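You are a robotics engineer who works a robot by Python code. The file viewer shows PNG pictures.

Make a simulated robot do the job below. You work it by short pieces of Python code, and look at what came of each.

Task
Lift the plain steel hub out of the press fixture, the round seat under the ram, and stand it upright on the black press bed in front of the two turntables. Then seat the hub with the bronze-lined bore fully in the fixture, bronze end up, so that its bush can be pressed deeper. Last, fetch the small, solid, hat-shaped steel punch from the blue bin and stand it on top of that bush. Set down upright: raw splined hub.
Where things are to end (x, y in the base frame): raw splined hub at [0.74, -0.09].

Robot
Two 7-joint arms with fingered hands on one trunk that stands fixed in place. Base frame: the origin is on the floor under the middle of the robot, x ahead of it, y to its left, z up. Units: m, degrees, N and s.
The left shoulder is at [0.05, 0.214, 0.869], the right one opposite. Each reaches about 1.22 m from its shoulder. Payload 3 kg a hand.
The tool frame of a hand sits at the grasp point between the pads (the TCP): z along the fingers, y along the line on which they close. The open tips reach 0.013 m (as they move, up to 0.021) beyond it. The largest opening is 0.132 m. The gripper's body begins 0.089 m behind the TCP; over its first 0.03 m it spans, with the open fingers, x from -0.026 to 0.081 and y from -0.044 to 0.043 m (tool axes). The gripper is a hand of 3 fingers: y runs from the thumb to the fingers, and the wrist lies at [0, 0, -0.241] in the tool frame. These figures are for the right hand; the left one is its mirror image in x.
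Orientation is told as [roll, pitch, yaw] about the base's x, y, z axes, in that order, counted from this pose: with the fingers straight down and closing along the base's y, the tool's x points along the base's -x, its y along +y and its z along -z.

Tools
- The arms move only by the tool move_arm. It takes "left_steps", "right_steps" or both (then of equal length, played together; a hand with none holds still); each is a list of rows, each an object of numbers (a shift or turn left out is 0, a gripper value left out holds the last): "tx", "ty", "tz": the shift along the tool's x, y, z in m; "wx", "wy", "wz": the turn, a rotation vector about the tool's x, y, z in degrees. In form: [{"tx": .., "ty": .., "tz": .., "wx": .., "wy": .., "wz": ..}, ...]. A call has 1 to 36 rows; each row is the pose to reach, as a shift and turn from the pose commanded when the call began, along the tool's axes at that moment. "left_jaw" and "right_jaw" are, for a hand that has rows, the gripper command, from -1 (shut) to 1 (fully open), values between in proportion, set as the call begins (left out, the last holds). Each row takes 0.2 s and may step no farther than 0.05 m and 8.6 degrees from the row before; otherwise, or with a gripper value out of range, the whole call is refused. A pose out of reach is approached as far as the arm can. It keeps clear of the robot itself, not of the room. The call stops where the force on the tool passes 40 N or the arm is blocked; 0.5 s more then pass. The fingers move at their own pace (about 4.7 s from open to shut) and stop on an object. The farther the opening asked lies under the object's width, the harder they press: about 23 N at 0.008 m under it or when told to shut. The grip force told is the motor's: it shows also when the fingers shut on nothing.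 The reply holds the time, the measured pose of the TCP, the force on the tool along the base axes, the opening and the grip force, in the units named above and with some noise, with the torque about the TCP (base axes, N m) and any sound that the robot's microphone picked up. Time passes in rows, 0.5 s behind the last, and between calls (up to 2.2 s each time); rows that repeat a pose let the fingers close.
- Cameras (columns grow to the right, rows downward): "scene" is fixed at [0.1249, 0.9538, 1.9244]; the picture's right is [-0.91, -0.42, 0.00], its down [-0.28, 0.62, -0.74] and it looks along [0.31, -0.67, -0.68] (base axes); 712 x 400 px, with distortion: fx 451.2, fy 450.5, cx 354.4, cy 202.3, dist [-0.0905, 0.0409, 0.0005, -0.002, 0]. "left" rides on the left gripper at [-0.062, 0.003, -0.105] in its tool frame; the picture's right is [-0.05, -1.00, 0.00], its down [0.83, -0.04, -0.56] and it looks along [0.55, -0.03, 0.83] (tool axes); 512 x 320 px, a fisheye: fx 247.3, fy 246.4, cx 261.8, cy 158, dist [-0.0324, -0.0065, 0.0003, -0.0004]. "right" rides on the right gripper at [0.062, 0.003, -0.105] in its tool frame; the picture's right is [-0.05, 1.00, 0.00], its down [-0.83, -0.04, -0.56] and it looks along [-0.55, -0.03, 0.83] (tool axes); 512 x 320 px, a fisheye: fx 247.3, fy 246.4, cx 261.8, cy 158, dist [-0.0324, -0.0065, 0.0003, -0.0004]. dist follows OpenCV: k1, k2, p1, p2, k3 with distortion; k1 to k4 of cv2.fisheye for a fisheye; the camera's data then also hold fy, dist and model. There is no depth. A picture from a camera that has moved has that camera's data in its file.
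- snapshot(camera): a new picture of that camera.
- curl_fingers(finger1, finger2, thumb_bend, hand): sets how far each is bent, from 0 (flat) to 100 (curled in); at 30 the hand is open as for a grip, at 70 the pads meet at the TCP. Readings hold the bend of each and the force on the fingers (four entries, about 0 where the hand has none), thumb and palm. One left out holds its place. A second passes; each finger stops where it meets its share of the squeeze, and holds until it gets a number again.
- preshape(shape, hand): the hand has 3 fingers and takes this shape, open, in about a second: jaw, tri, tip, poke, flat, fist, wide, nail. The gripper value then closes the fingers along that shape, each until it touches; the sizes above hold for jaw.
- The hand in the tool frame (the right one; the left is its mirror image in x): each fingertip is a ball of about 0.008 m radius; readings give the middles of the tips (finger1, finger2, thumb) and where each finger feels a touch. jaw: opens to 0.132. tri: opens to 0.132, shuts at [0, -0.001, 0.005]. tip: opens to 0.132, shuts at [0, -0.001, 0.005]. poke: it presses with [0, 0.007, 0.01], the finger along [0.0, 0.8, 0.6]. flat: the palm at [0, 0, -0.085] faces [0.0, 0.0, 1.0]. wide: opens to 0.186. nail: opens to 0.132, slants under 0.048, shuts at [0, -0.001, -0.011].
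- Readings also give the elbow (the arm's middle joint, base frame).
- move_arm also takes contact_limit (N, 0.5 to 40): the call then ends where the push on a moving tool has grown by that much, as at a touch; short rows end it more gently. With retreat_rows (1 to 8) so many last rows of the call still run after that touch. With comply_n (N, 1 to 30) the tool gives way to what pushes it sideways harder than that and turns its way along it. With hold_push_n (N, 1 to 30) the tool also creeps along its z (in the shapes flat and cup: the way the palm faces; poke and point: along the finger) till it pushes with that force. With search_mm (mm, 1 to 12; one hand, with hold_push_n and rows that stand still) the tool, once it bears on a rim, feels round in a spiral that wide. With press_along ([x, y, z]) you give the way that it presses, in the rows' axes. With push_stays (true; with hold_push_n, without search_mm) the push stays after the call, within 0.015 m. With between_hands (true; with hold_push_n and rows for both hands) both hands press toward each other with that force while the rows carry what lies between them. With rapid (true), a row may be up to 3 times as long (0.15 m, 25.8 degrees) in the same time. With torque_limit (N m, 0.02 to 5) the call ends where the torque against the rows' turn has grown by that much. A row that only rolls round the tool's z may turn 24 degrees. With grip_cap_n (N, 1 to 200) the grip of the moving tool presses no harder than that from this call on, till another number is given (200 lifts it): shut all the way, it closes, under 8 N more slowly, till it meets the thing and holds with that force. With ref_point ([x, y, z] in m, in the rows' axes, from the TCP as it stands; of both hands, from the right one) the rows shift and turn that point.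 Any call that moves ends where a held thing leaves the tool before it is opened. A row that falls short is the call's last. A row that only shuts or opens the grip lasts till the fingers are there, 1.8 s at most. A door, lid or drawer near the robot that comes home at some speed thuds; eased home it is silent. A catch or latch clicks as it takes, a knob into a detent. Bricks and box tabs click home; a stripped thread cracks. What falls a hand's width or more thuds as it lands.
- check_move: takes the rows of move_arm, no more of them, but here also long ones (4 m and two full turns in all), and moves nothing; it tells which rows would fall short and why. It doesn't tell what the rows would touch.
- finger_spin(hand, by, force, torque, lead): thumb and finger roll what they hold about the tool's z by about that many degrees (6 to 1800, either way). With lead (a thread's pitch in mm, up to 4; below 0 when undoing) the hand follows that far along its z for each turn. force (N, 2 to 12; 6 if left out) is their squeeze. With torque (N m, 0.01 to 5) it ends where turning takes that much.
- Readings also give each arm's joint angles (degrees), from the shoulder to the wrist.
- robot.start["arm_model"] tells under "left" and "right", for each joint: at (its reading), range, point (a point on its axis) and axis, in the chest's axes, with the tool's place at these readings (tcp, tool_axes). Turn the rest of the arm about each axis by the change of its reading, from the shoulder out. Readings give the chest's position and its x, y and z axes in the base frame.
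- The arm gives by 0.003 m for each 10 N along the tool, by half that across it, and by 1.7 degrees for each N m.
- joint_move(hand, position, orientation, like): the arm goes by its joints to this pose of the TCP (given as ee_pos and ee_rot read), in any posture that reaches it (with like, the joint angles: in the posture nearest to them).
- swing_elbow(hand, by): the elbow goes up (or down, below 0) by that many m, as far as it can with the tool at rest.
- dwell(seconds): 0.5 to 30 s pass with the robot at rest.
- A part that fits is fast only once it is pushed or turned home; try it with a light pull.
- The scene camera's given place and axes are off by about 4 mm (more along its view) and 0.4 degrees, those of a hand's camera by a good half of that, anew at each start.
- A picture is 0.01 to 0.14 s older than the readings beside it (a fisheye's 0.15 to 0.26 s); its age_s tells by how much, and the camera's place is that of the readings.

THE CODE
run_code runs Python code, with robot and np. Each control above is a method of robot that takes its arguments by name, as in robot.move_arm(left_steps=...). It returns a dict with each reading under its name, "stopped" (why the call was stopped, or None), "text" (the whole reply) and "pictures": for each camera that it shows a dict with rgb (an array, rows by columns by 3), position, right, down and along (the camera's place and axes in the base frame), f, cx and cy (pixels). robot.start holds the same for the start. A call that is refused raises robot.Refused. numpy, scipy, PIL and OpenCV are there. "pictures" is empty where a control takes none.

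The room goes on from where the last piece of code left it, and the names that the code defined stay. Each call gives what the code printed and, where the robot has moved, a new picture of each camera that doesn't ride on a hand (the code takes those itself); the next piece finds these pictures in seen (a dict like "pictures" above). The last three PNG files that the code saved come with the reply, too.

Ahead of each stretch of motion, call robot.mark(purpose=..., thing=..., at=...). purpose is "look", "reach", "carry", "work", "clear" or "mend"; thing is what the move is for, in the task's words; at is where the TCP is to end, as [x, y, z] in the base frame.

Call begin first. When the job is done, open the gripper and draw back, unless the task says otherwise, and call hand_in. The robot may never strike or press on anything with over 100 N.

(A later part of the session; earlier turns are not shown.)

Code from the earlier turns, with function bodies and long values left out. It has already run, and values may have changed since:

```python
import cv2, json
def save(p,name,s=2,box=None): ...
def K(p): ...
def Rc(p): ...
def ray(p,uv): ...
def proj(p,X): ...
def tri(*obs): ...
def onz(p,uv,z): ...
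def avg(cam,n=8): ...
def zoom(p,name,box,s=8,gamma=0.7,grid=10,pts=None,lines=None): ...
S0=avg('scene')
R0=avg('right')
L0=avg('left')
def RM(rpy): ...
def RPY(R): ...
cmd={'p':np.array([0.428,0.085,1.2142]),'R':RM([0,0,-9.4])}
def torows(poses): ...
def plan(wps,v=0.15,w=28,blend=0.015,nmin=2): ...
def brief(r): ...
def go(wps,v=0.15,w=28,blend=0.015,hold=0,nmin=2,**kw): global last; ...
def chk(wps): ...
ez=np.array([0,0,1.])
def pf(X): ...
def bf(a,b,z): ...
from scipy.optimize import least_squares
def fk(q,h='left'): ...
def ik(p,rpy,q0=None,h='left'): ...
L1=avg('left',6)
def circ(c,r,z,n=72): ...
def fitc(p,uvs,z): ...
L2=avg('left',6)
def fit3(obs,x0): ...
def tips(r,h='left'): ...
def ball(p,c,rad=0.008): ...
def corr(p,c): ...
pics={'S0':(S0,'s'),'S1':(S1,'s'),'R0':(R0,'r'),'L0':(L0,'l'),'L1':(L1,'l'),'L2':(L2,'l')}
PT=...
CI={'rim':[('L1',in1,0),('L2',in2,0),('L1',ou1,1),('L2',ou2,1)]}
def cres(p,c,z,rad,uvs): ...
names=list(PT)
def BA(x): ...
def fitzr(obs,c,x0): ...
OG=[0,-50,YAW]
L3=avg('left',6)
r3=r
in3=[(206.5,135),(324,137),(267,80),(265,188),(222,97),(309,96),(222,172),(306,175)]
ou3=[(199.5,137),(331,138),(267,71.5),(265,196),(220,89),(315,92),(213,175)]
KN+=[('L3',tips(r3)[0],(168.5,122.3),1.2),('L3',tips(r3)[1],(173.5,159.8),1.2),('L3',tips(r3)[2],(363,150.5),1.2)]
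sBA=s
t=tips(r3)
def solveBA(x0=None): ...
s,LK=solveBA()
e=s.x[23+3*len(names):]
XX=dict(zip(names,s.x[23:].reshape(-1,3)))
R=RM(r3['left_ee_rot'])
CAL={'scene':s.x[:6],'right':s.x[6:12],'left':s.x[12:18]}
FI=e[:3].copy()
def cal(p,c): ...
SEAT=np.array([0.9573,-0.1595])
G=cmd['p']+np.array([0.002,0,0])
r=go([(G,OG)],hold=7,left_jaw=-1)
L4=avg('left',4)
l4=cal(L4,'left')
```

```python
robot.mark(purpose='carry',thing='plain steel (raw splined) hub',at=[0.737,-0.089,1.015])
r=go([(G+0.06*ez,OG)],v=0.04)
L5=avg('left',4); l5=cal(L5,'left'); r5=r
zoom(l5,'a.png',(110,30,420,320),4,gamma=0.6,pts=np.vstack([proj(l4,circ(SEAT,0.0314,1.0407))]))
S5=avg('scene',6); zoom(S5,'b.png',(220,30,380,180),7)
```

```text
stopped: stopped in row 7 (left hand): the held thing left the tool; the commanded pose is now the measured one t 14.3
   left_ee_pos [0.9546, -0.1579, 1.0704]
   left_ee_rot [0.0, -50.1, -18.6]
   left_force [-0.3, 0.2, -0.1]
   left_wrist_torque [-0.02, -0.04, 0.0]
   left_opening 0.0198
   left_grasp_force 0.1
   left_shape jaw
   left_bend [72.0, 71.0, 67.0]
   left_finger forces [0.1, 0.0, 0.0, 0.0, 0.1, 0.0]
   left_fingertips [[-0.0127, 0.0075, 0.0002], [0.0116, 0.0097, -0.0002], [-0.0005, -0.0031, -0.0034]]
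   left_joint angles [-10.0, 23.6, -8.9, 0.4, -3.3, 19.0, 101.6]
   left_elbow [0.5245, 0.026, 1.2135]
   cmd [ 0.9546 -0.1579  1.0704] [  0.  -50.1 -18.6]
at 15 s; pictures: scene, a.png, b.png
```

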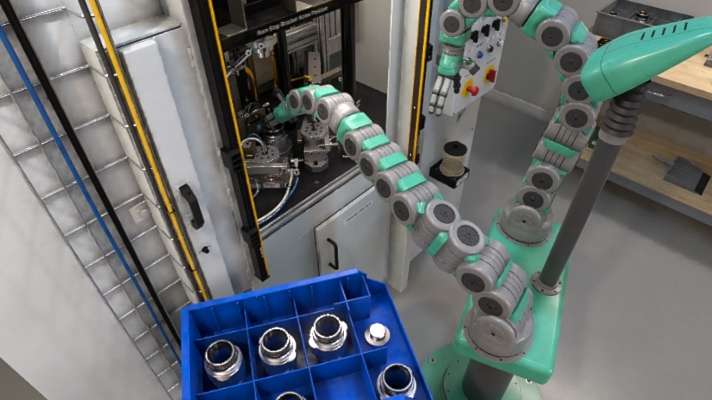

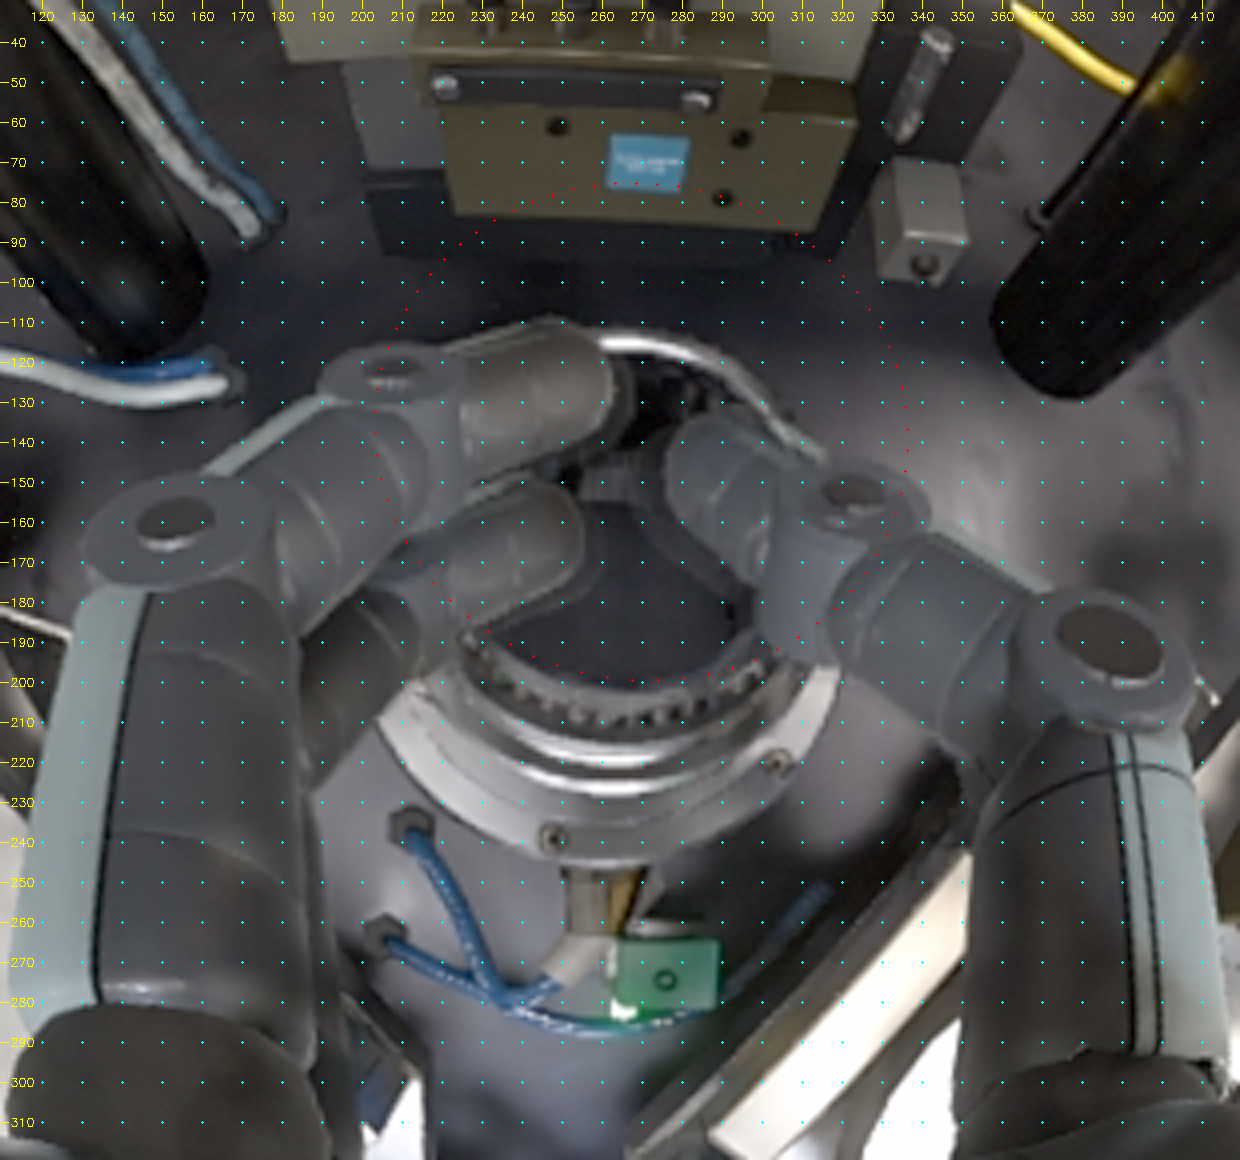

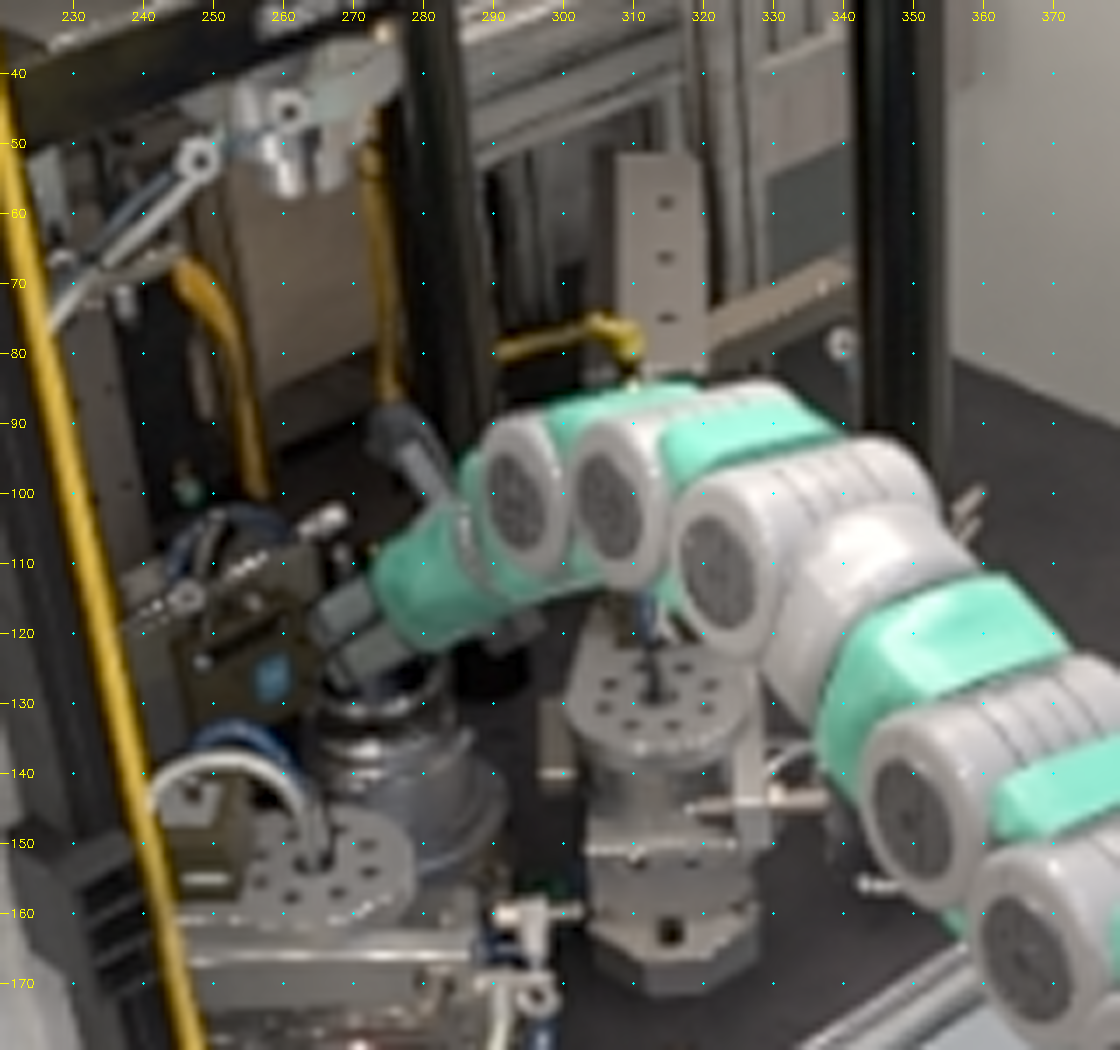

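```python
print(r5['text'][:300]); print([k for k in r5 if not k.startswith(('left','right'))])
robot.mark(purpose='mend',thing='plain steel hub in the press fixture',at=[0.957,-0.16,1.023])
r=go([([0.955,-0.159,1.062],OG)],v=0.03,hold=10,left_jaw=0.45)
L6=avg('left',6); l6=cal(L6,'left'); r6=r
zoom(l6,'a.png',(130,60,400,280),5,gamma=0.6,pts=np.vstack([proj(l6,circ(SEAT,0.0314,1.0407))]))
R6=avg('right',6); zoom(R6,'b.png',(240,170,380,310),8,gamma=0.6)
S6=avg('scene',10); zoom(S6,'c.png',(250,110,310,170),16,gamma=0.6,grid=5)
```

```text
t: 14.3
left_ee_pos: [0.9546, -0.1579, 1.0704]
left_ee_rot: [0.0, -50.1, -18.6]
left_force: [-0.3, 0.2, -0.1]
left_wrist_torque: [-0.02, -0.04, 0.0]
left_opening: 0.0198
left_grasp_force: 0.1
left_shape: jaw
left_bend: [72.0, 71.0, 67.0]
left_finger forces: [0.1, 0.0, 0.0, 0.0, 0.1, 0.0]
left_finger
['stopped', 'text', 't', 'chest position', 'chest axes', 'stopped in row 7 (left hand)', 'pictures']
stopped: None t 17.9
   left_ee_pos [0.9548, -0.1603, 1.06]
   left_ee_rot [0.0, -50.0, -18.5]
   left_force [-0.4, -0.5, 0.1]
   left_mean force [-0.16, 0.09, -0.15]
   left_wrist_torque [0.03, -0.01, -0.01]
   left_opening 0.0941
   left_grasp_force 0.1
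   left_shape jaw
   left_bend [41.0, 41.0, 42.0]
   left_finger forces [0.0, 0.1, 0.0, 0.0, 0.0, 0.2]
   left_fingertips [[-0.0117, 0.0563, 0.005], [0.0125, 0.0553, 0.0064], [0.0, -0.0568, 0.0041]]
   left_joint angles [-9.9, 23.4, -9.0, 1.1, -3.2, 18.3, 101.9]
   left_elbow [0.5289, 0.0235, 1.2119]
   cmd [ 0.955 -0.159  1.062] [ -0.  -50.  -18.3]
at 18 s; pictures: scene, a.png, b.png, c.png
```

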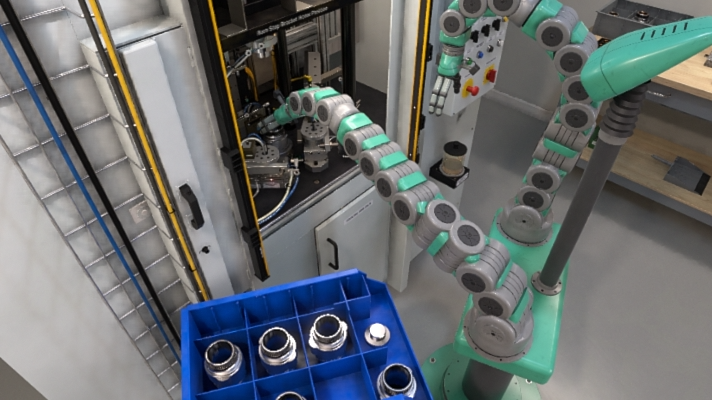

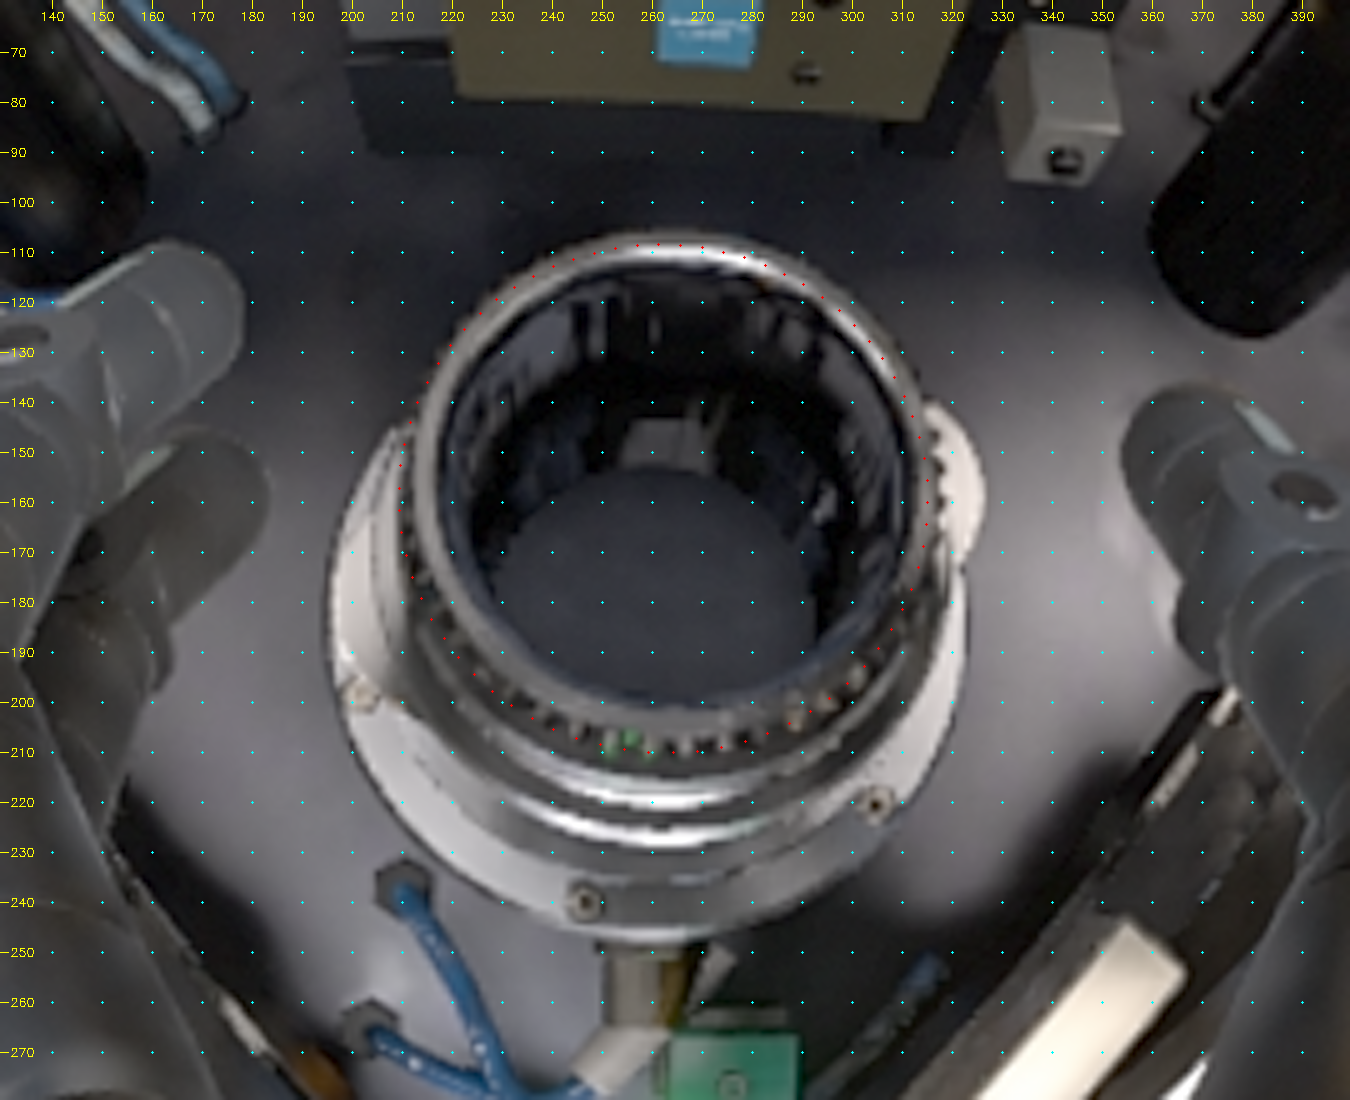

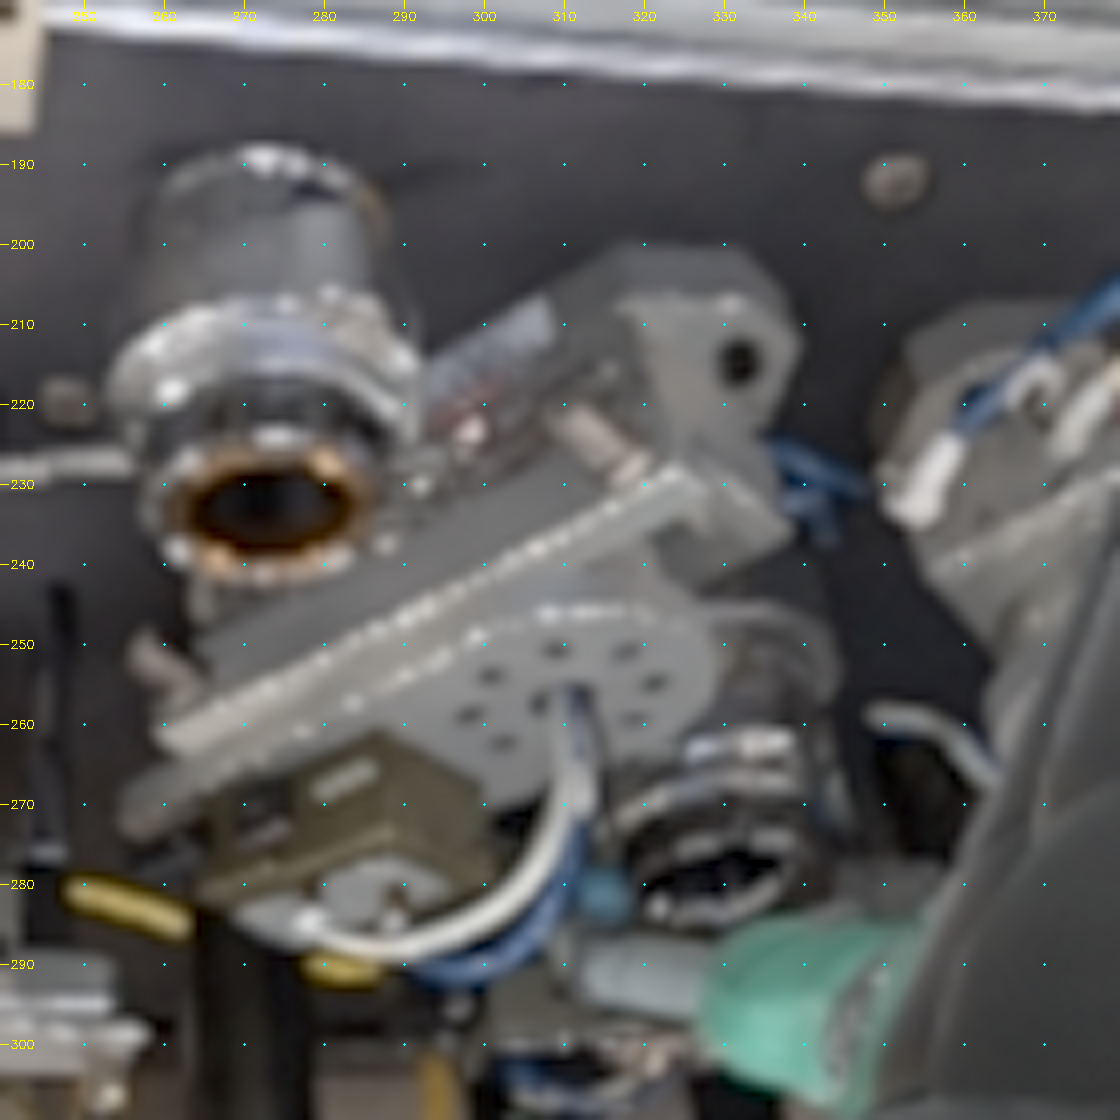

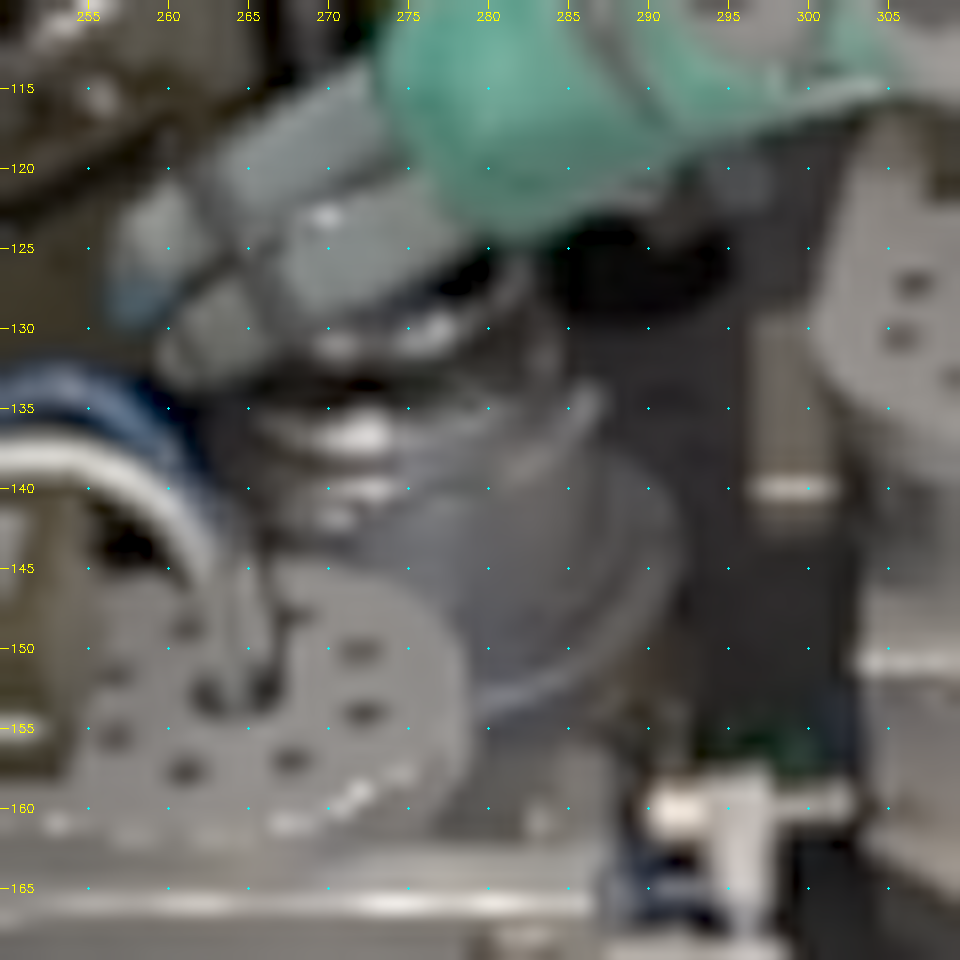

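```python
G=np.array([0.9565,-0.1598,1.0262])
r=go([(G,OG)],v=0.04,left_jaw=0.30)
r=go([(G,OG)],hold=6,left_jaw=-1)
print(tips(r).round(4))
La=cal(avg('left',2),'left')
r=go([(G+0.005*ez,OG)],v=0.01,hold=3)
print(tips(r).round(4))
Lb=cal(avg('left',2),'left')
zoom(La,'a.png',(130,60,400,260),4,gamma=0.6,pts=proj(La,circ(SEAT,0.0314,1.0407)))
zoom(Lb,'b.png',(130,60,400,260),4,gamma=0.6,pts=proj(La,circ(SEAT,0.0314,1.0407)))
```

```text
stopped: None t 19.5
   left_ee_pos [0.9563, -0.1603, 1.0245]
   left_ee_rot [0.0, -50.0, -18.5]
   left_force [0.2, -0.2, -0.4]
   left_wrist_torque [-0.03, -0.03, -0.02]
   left_opening 0.0845
   left_grasp_force 0.0
   left_shape jaw
   left_bend [44.0, 44.0, 45.0]
   left_finger forces [0.1, 0.1, 0.0, 0.0, 0.0, 0.0]
   left_fingertips [[-0.0119, 0.0504, 0.0052], [0.0113, 0.0508, 0.0058], [-0.0011, -0.0512, 0.0036]]
   left_joint angles [-9.8, 23.0, -9.3, 3.3, -3.4, 15.8, 103.0]
   left_elbow [0.5251, 0.0223, 1.2093]
   cmd [ 0.9565 -0.1598  1.0262] [ -0.  -50.  -18.3]
stopped: None t 22.7
   left_ee_pos [0.9565, -0.1605, 1.0276]
   left_ee_rot [-1.3, -50.2, -17.3]
   left_force [3.6, 0.5, 4.2]
   left_mean force [1.76, 0.26, 2.18]
   left_wrist_torque [-0.43, 0.16, 0.02]
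   left_opening 0.0623
   left_grasp_force 22.8
   left_shape jaw
   left_bend [52.0, 49.0, 51.0]
   left_finger forces [12.2, 9.8, 0.1, 0.0, 26.5, 0.1]
   left_fingertips [[-0.0125, 0.0376, 0.0052], [0.0127, 0.043, 0.005], [0.0002, -0.0394, 0.0034]]
   left_touch [[-0.0109, 0.0324, 0.0041], [0.0112, 0.0376, 0.0057], [0.0017, -0.034, 0.0046]]
   left_joint angles [-9.7, 23.0, -9.2, 3.2, -2.7, 15.8, 103.0]
   left_elbow [0.5257, 0.0224, 1.2067]
   cmd [ 0.9565 -0.1598  1.0262] [ -0.  -50.  -18.3]
[[ 0.9797 -0.1285  1.0333]
 [ 0.9659 -0.1185  1.014 ]
 [ 0.9465 -0.1987  1.0258]]
stopped: None t 24.4
   left_ee_pos [0.957, -0.161, 1.0278]
   left_ee_rot [-0.9, -49.9, -17.5]
   left_force [1.3, 1.7, -8.5]
   left_mean force [1.51, 1.45, -7.14]
   left_wrist_torque [-0.27, 0.14, 0.07]
   left_opening 0.0623
   left_grasp_force 22.8
   left_shape jaw
   left_bend [52.0, 49.0, 51.0]
   left_finger forces [12.4, 9.3, 0.0, 0.0, 21.7, 0.0]
   left_fingertips [[-0.0125, 0.0376, 0.0052], [0.0127, 0.043, 0.005], [0.0002, -0.0394, 0.0034]]
   left_touch [[-0.011, 0.0331, 0.0047], [0.0113, 0.0383, 0.0056], [0.0005, -0.0339, 0.0045]]
   left_joint angles [-9.9, 23.2, -9.1, 2.9, -3.2, 16.2, 103.1]
   left_elbow [0.5269, 0.025, 1.2026]
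   cmd [ 0.9565 -0.1598  1.0312] [ -0.  -50.  -18.3]
[[ 0.9802 -0.129   1.0336]
 [ 0.9662 -0.1189  1.0144]
 [ 0.947  -0.1992  1.0259]]
at 24 s; pictures: scene, a.png, b.png
```

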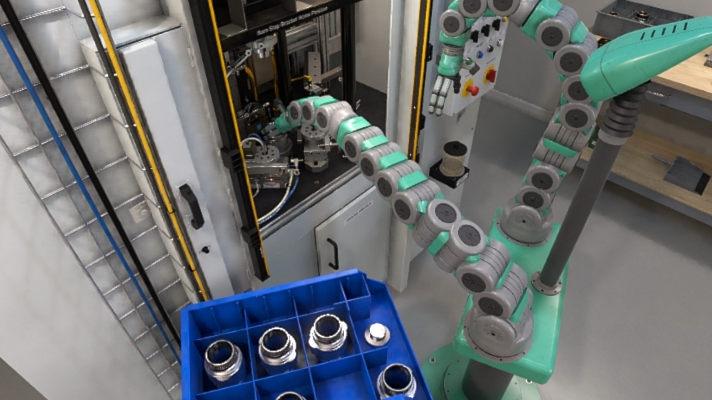

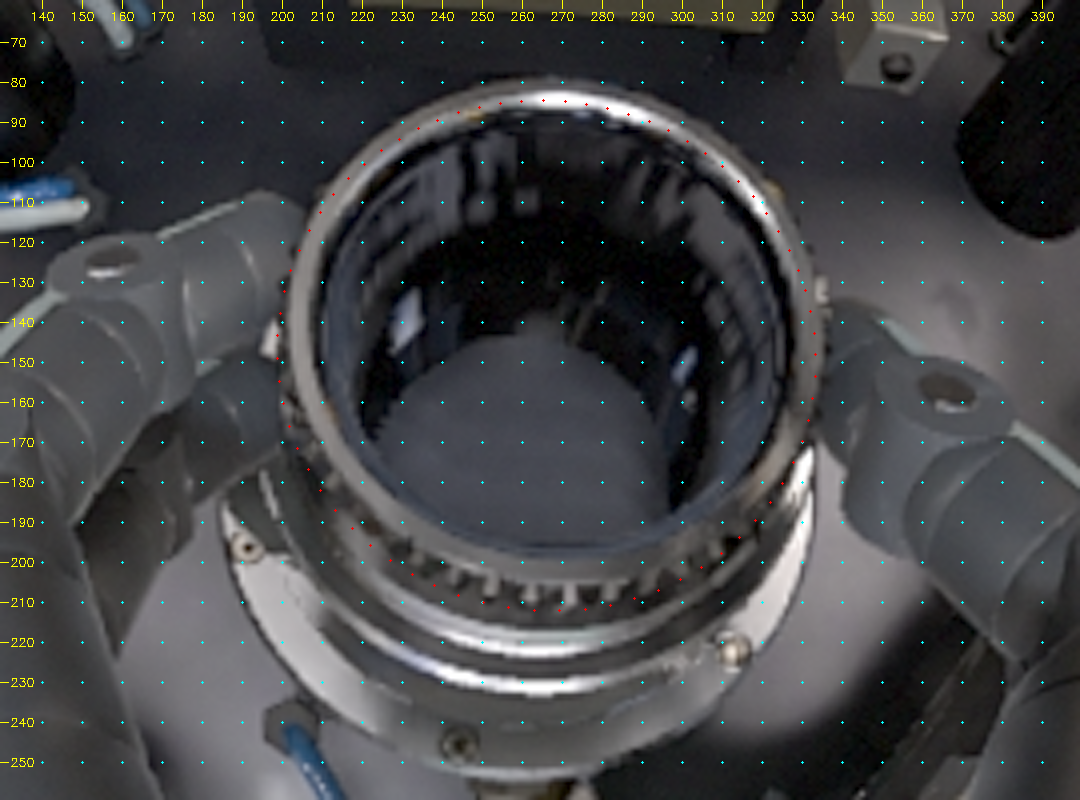

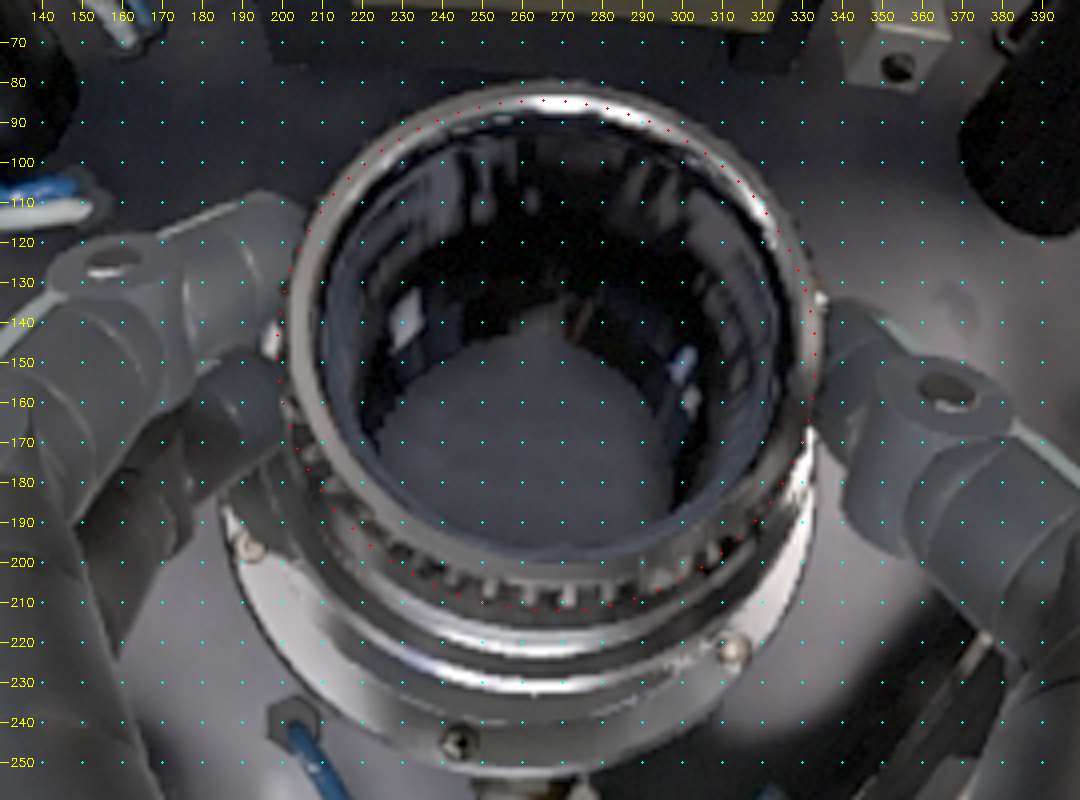

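```python
r=go([(G+0.010*ez,OG)],v=0.01,hold=3)
print(tips(r).round(4))
Lc=cal(avg('left',2),'left')
zoom(Lc,'b.png',(130,60,400,260),4,gamma=0.6,pts=proj(La,circ(SEAT,0.0314,1.0407)))
```

```text
stopped: None t 26.1
   left_ee_pos [0.9582, -0.1604, 1.0327]
   left_ee_rot [-0.1, -49.9, -18.2]
   left_force [0.6, 0.0, -12.3]
   left_mean force [0.74, 0.22, -12.69]
   left_wrist_torque [0.02, 0.05, 0.06]
   left_opening 0.0621
   left_grasp_force 23.0
   left_shape jaw
   left_bend [52.0, 49.0, 51.0]
   left_finger forces [11.3, 8.4, 0.0, 0.1, 19.2, 0.0]
   left_fingertips [[-0.0125, 0.0376, 0.0052], [0.0127, 0.043, 0.005], [-0.0001, -0.0388, 0.0041]]
   left_touch [[-0.0112, 0.0326, 0.0047], [0.0115, 0.0373, 0.0056], [-0.0004, -0.0328, 0.0029]]
   left_joint angles [-10.1, 23.3, -9.1, 2.6, -3.7, 16.6, 103.0]
   left_elbow [0.5264, 0.0229, 1.2087]
   cmd [ 0.9565 -0.1598  1.0362] [ -0.  -50.  -18.3]
[[ 0.9814 -0.1285  1.0389]
 [ 0.9675 -0.1182  1.0197]
 [ 0.9491 -0.1982  1.0302]]
at 26 s; pictures: scene, b.png
```

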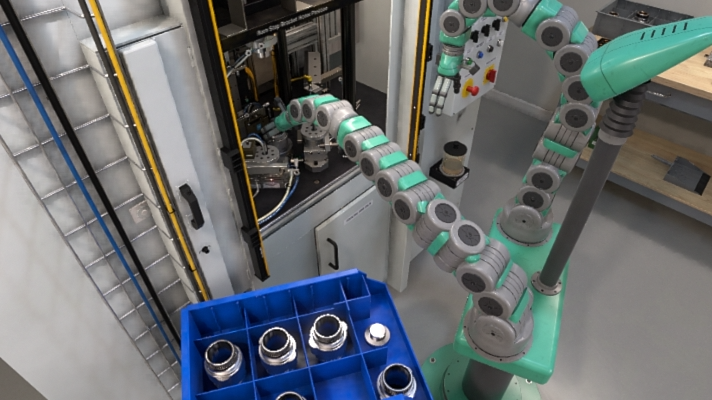

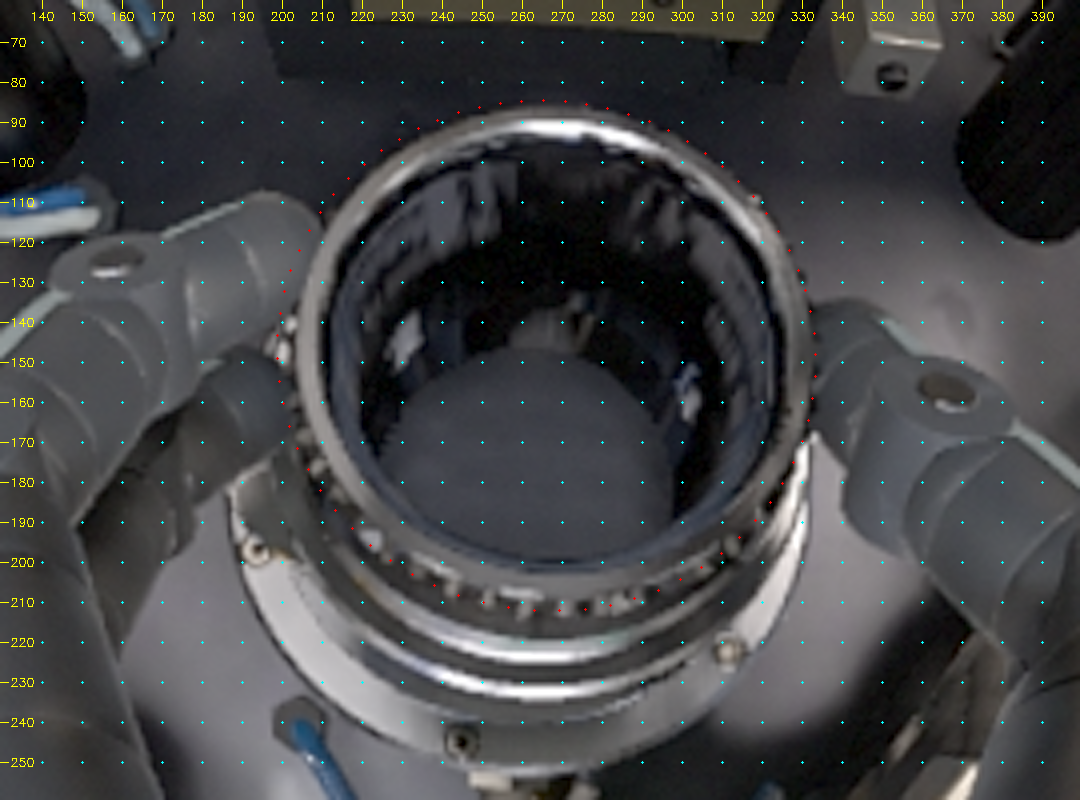

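```python
S7=avg('scene',24); R7=avg('right',24); s7=cal(S7,'scene'); r7=cal(R7,'right'); s0=cal(S0,'scene'); r0=cal(R0,'right'); l1=cal(L1,'left'); l0=cal(L0,'left');l2=cal(L2,'left')
BZ=tri((s0,(347.5,127.5)),(r7,(273,233)))[0]; print(BZ)
def enh(p,box):
    q=dict(p); im=np.asarray(p['rgb'],float).copy(); sub=im[box[1]:box[3],box[0]:box[2]]
    lo,hi=np.percentile(sub,1),np.percentile(sub,90); q['rgb']=np.clip((im-lo)/(hi-lo),0,1)*255; return q
b=(243,178,305,250)
zoom(enh(r7,b),'a.png',b,14,gamma=0.8,grid=0,pts=np.vstack([proj(r7,circ(BZ,rr,z,48)) for rr,z in [(0.0314,BZ[2]),(0.0425,BZ[2]-0.035),(0.0425,0.919)]]))
b=(205,55,305,160)
zoom(enh(l1,b),'b.png',b,10,gamma=0.8,grid=0,pts=np.vstack([proj(l1,circ(SEAT,rr,z,48)) for rr,z in [(0.0314,1.0407),(0.0425,1.005),(0.0425,0.965)]]))
b=(195,305,355,400)
zoom(s7,'c.png',b,10,gamma=0.55,grid=0)
```

```text
[ 0.7195 -0.2772  1.0281]
at 26 s; pictures: a.png, b.png, c.png
```

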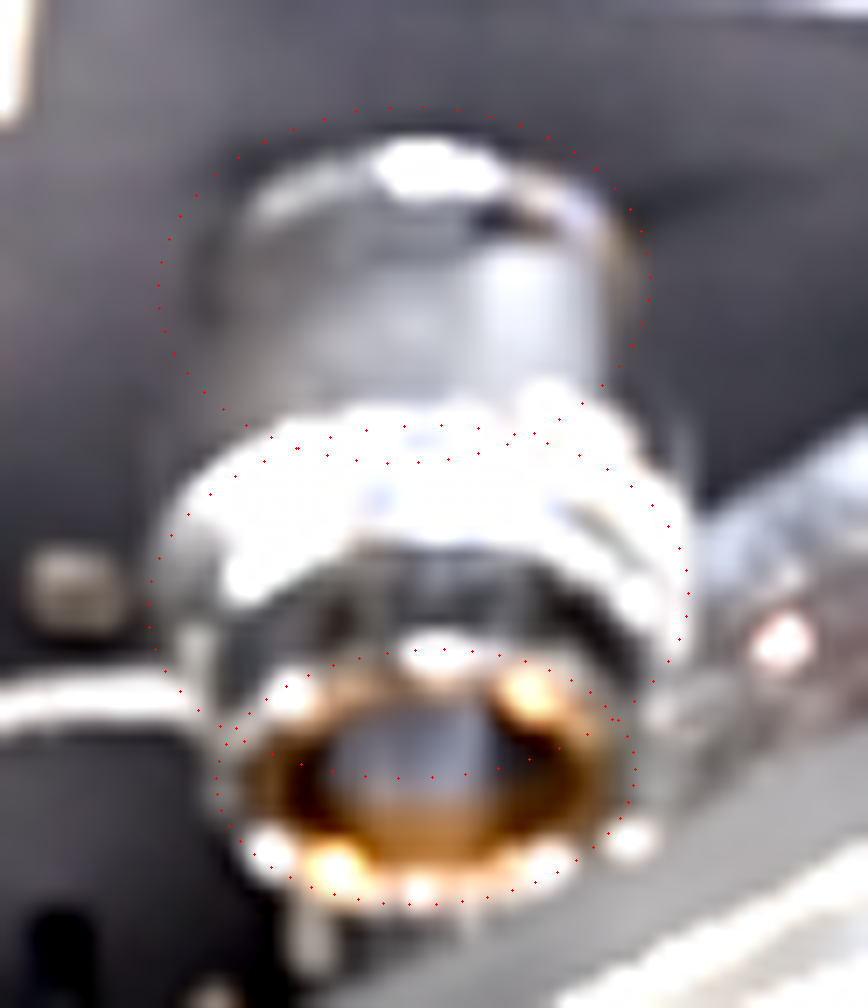

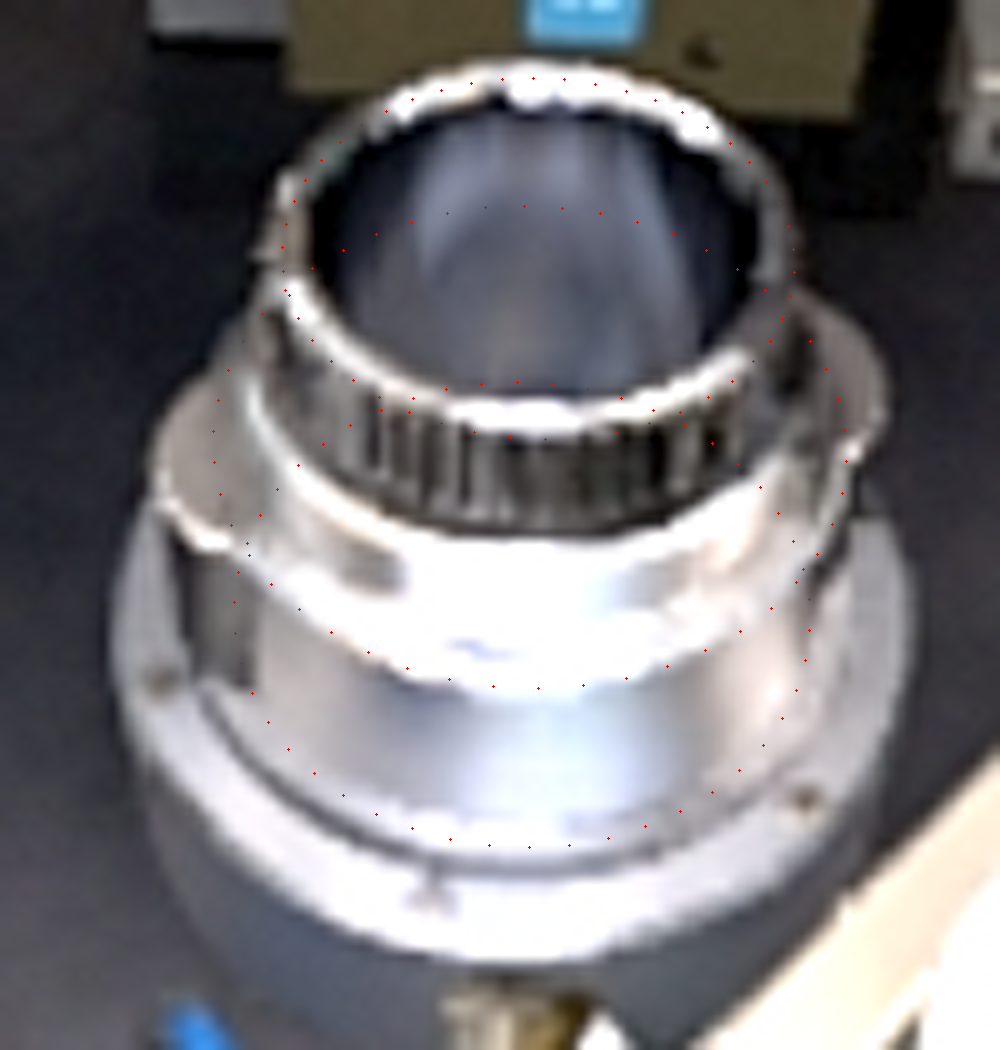

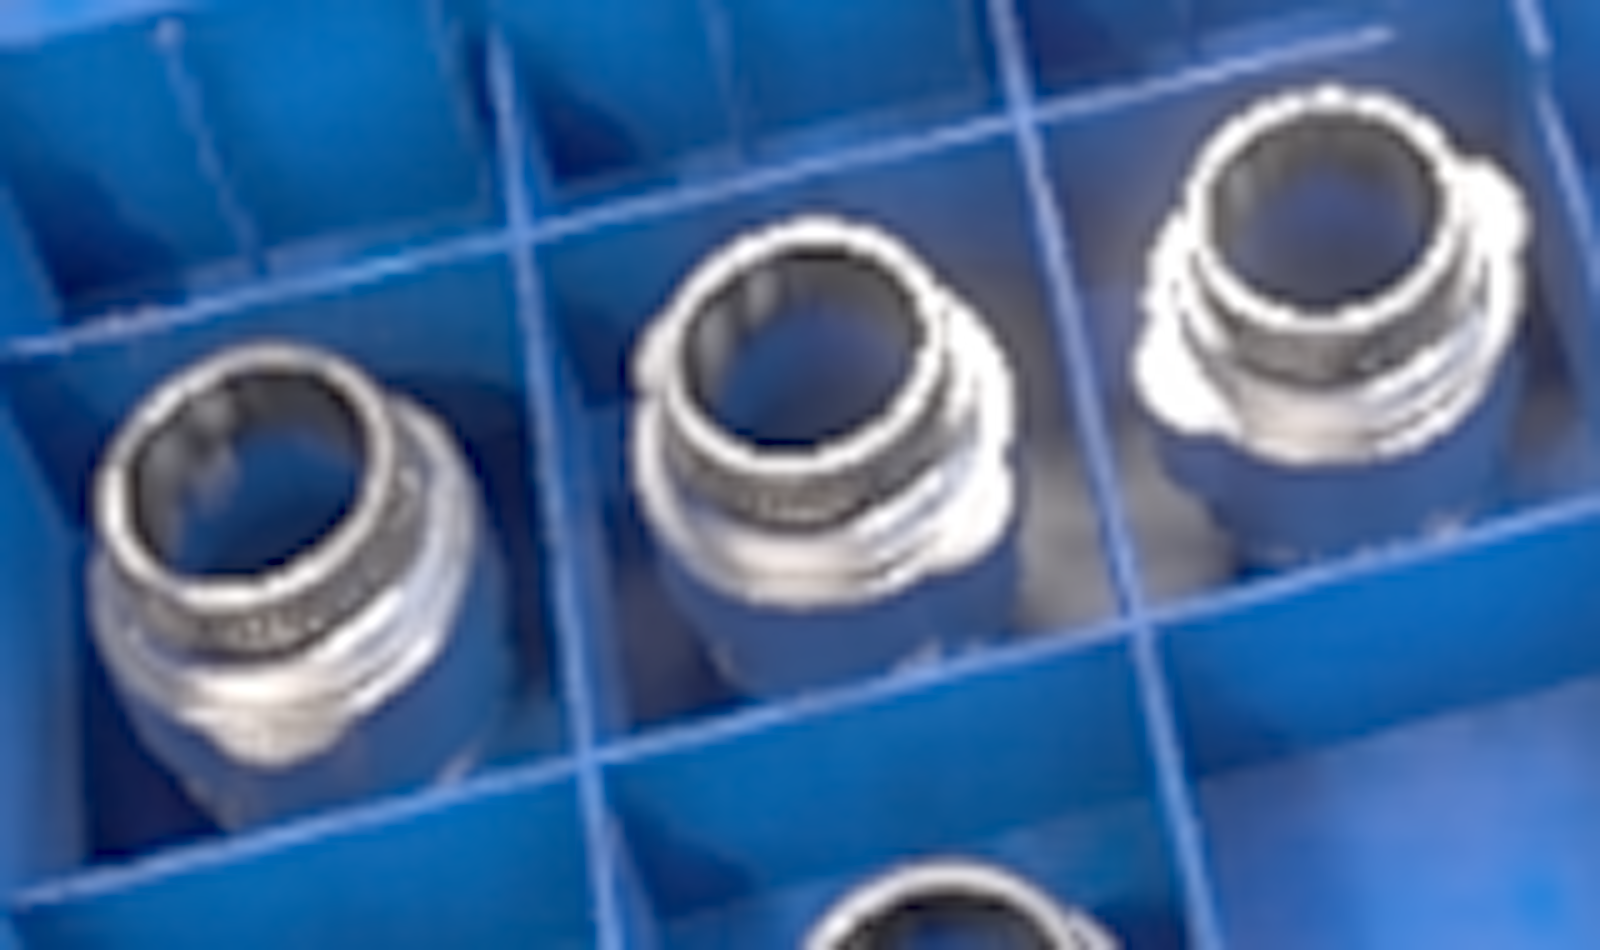

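```python
Ld=cal(avg('left',8),'left')
def flowfit(A,B,mask):
    a=cv2.cvtColor(A['rgb'].astype(np.float32),cv2.COLOR_RGB2GRAY); b=cv2.cvtColor(B['rgb'].astype(np.float32),cv2.COLOR_RGB2GRAY)
    W=np.eye(2,3,dtype=np.float32)
    cc,W=cv2.findTransformECC(np.sqrt(a),np.sqrt(b),W,cv2.MOTION_AFFINE,(3,200,1e-6),mask.astype(np.uint8),3); return cc,W
yy,xx=np.mgrid[:320,:512]; rr=np.hypot(xx-267,(yy-147)*1.05)
for n,P_ in [('b',Lb),('c',Lc),('d',Ld)]:
    cc,W=flowfit(La,P_,(rr>52)&(rr<68)); print(n,round(cc,3),W[:,:2].round(4).tolist(),(W@[267,144,1]).round(2),P_['position'].round(4))
print(La['position'].round(4))
b=(305,245,350,295)
zoom(R6,'a.png',b,16,gamma=0.6,grid=5);zoom(R7,'b.png',b,16,gamma=0.6,grid=5)
zoom(Ld,'c.png',(130,60,400,260),4,gamma=0.6,pts=proj(La,circ(SEAT,0.0314,1.0407)))
```

```text
b 0.957 [[0.9966999888420105, -0.0020000000949949026], [0.0006000000284984708, 0.9994000196456909]] [266.84 144.7 ] [ 0.9226 -0.1419  1.1469]
Traceback (most recent call last):
  File "code25", line 9, in <module>
    cc,W=flowfit(La,P_,(rr>52)&(rr<68)); print(n,round(cc,3),W[:,:2].round(4).tolist(),(W@[267,144,1]).round(2),P_['position'].round(4))
         ~~~~~~~^^^^^^^^^^^^^^^^^^^^^^^
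  File "code25", line 6, in flowfit
    cc,W=cv2.findTransformECC(np.sqrt(a),np.sqrt(b),W,cv2.MOTION_AFFINE,(3,200,1e-6),mask.astype(np.uint8),3); return cc,W
         ~~~~~~~~~~~~~~~~~~~~^^^^^^^^^^^^^^^^^^^^^^^^^^^^^^^^^^^^^^^^^^^^^^^^^^^^^^^^^^^^^^^^^^^^^^^^^^^^^^^^
cv2.error: OpenCV(4.12.0) /io/opencv/modules/video/src/ecc.cpp:589: error: (-7:Iterations do not converge) The algorithm stopped before its convergence. The correlation is going to be minimized. Images may be uncorrelated or non-overlapped in function 'findTransformECC'
at 26 s; pictures: none, as the robot has not moved
```

```python
from scipy.ndimage import map_coordinates, gaussian_filter
from scipy.optimize import minimize
def gray(P): return gaussian_filter(np.sqrt(np.asarray(P['rgb'],float).mean(2)),0.7)
def simfit(A,B,mask,c,x0=(0,0,0)):
    a,b=gray(A),gray(B); y,x=np.nonzero(mask); va=a[y,x]
    def f(q):
        vb=map_coordinates(b,[c[1]+(y-c[1])*(1+q[0]/60)+q[2],c[0]+(x-c[0])*(1+q[0]/60)+q[1]],order=1); return -np.corrcoef(va,vb)[0,1]
    best=min((minimize(f,np.array(x0)+d,method='Nelder-Mead',options=dict(initial_simplex=np.array(x0)+d+np.r_[np.zeros((1,3)),np.eye(3)])) for d in [np.zeros(3),np.array([-2,0,3.]),np.array([-4,0,6.])]),key=lambda s:s.fun)
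    return round(1+best.x[0]/60,4),best.x[1:].round(2),round(-best.fun,3)
for n,P_ in [('b',Lb),('c',Lc),('d',Ld)]:
    print(n,'rim',simfit(La,P_,(rr>54)&(rr<67),(267,144)),'label',simfit(La,P_,(xx>220)&(xx<320)&(yy>20)&(yy<66),(267,45)),P_['position'].round(4))
print('R hub',simfit(R6,R7,(xx>322)&(xx<342)&(yy>259)&(yy<272),(332,265)),'R ref',simfit(R6,R7,(xx>290)&(xx<325)&(yy>235)&(yy<262),(310,250)))
print(proj(r7,[0.915,-0.16,1.005]),proj(r7,[0.915,-0.16,1.007]))
b=(305,245,350,295)
zoom(R6,'a.png',b,16,gamma=0.6,grid=5);zoom(R7,'b.png',b,16,gamma=0.6,grid=5)
zoom(Ld,'c.png',(130,60,400,260),4,gamma=0.6,pts=proj(La,circ(SEAT,0.0314,1.0407)))
```

```text
b rim (np.float64(0.997), array([-0.21,  0.61]), np.float64(0.952)) label (np.float64(0.9916), array([0.36, 0.06]), np.float64(0.992)) [ 0.9226 -0.1419  1.1469]
c rim (np.float64(0.9688), array([-0.13,  5.06]), np.float64(0.909)) label (np.float64(0.9705), array([-0.03,  3.56]), np.float64(0.983)) [ 0.9237 -0.143   1.1519]
d rim (np.float64(0.9688), array([-0.13,  5.06]), np.float64(0.909)) label (np.float64(0.9707), array([-0.04,  3.56]), np.float64(0.983)) [ 0.9237 -0.143   1.1519]
R hub (np.float64(1.0212), array([-0.25, -0.39]), np.float64(0.929)) R ref (np.float64(1.006), array([0.1 , 0.03]), np.float64(0.97))
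[[327.42262163 261.66812822]] [[327.53839434 262.25616855]]
at 26 s; pictures: a.png, b.png, c.png
```

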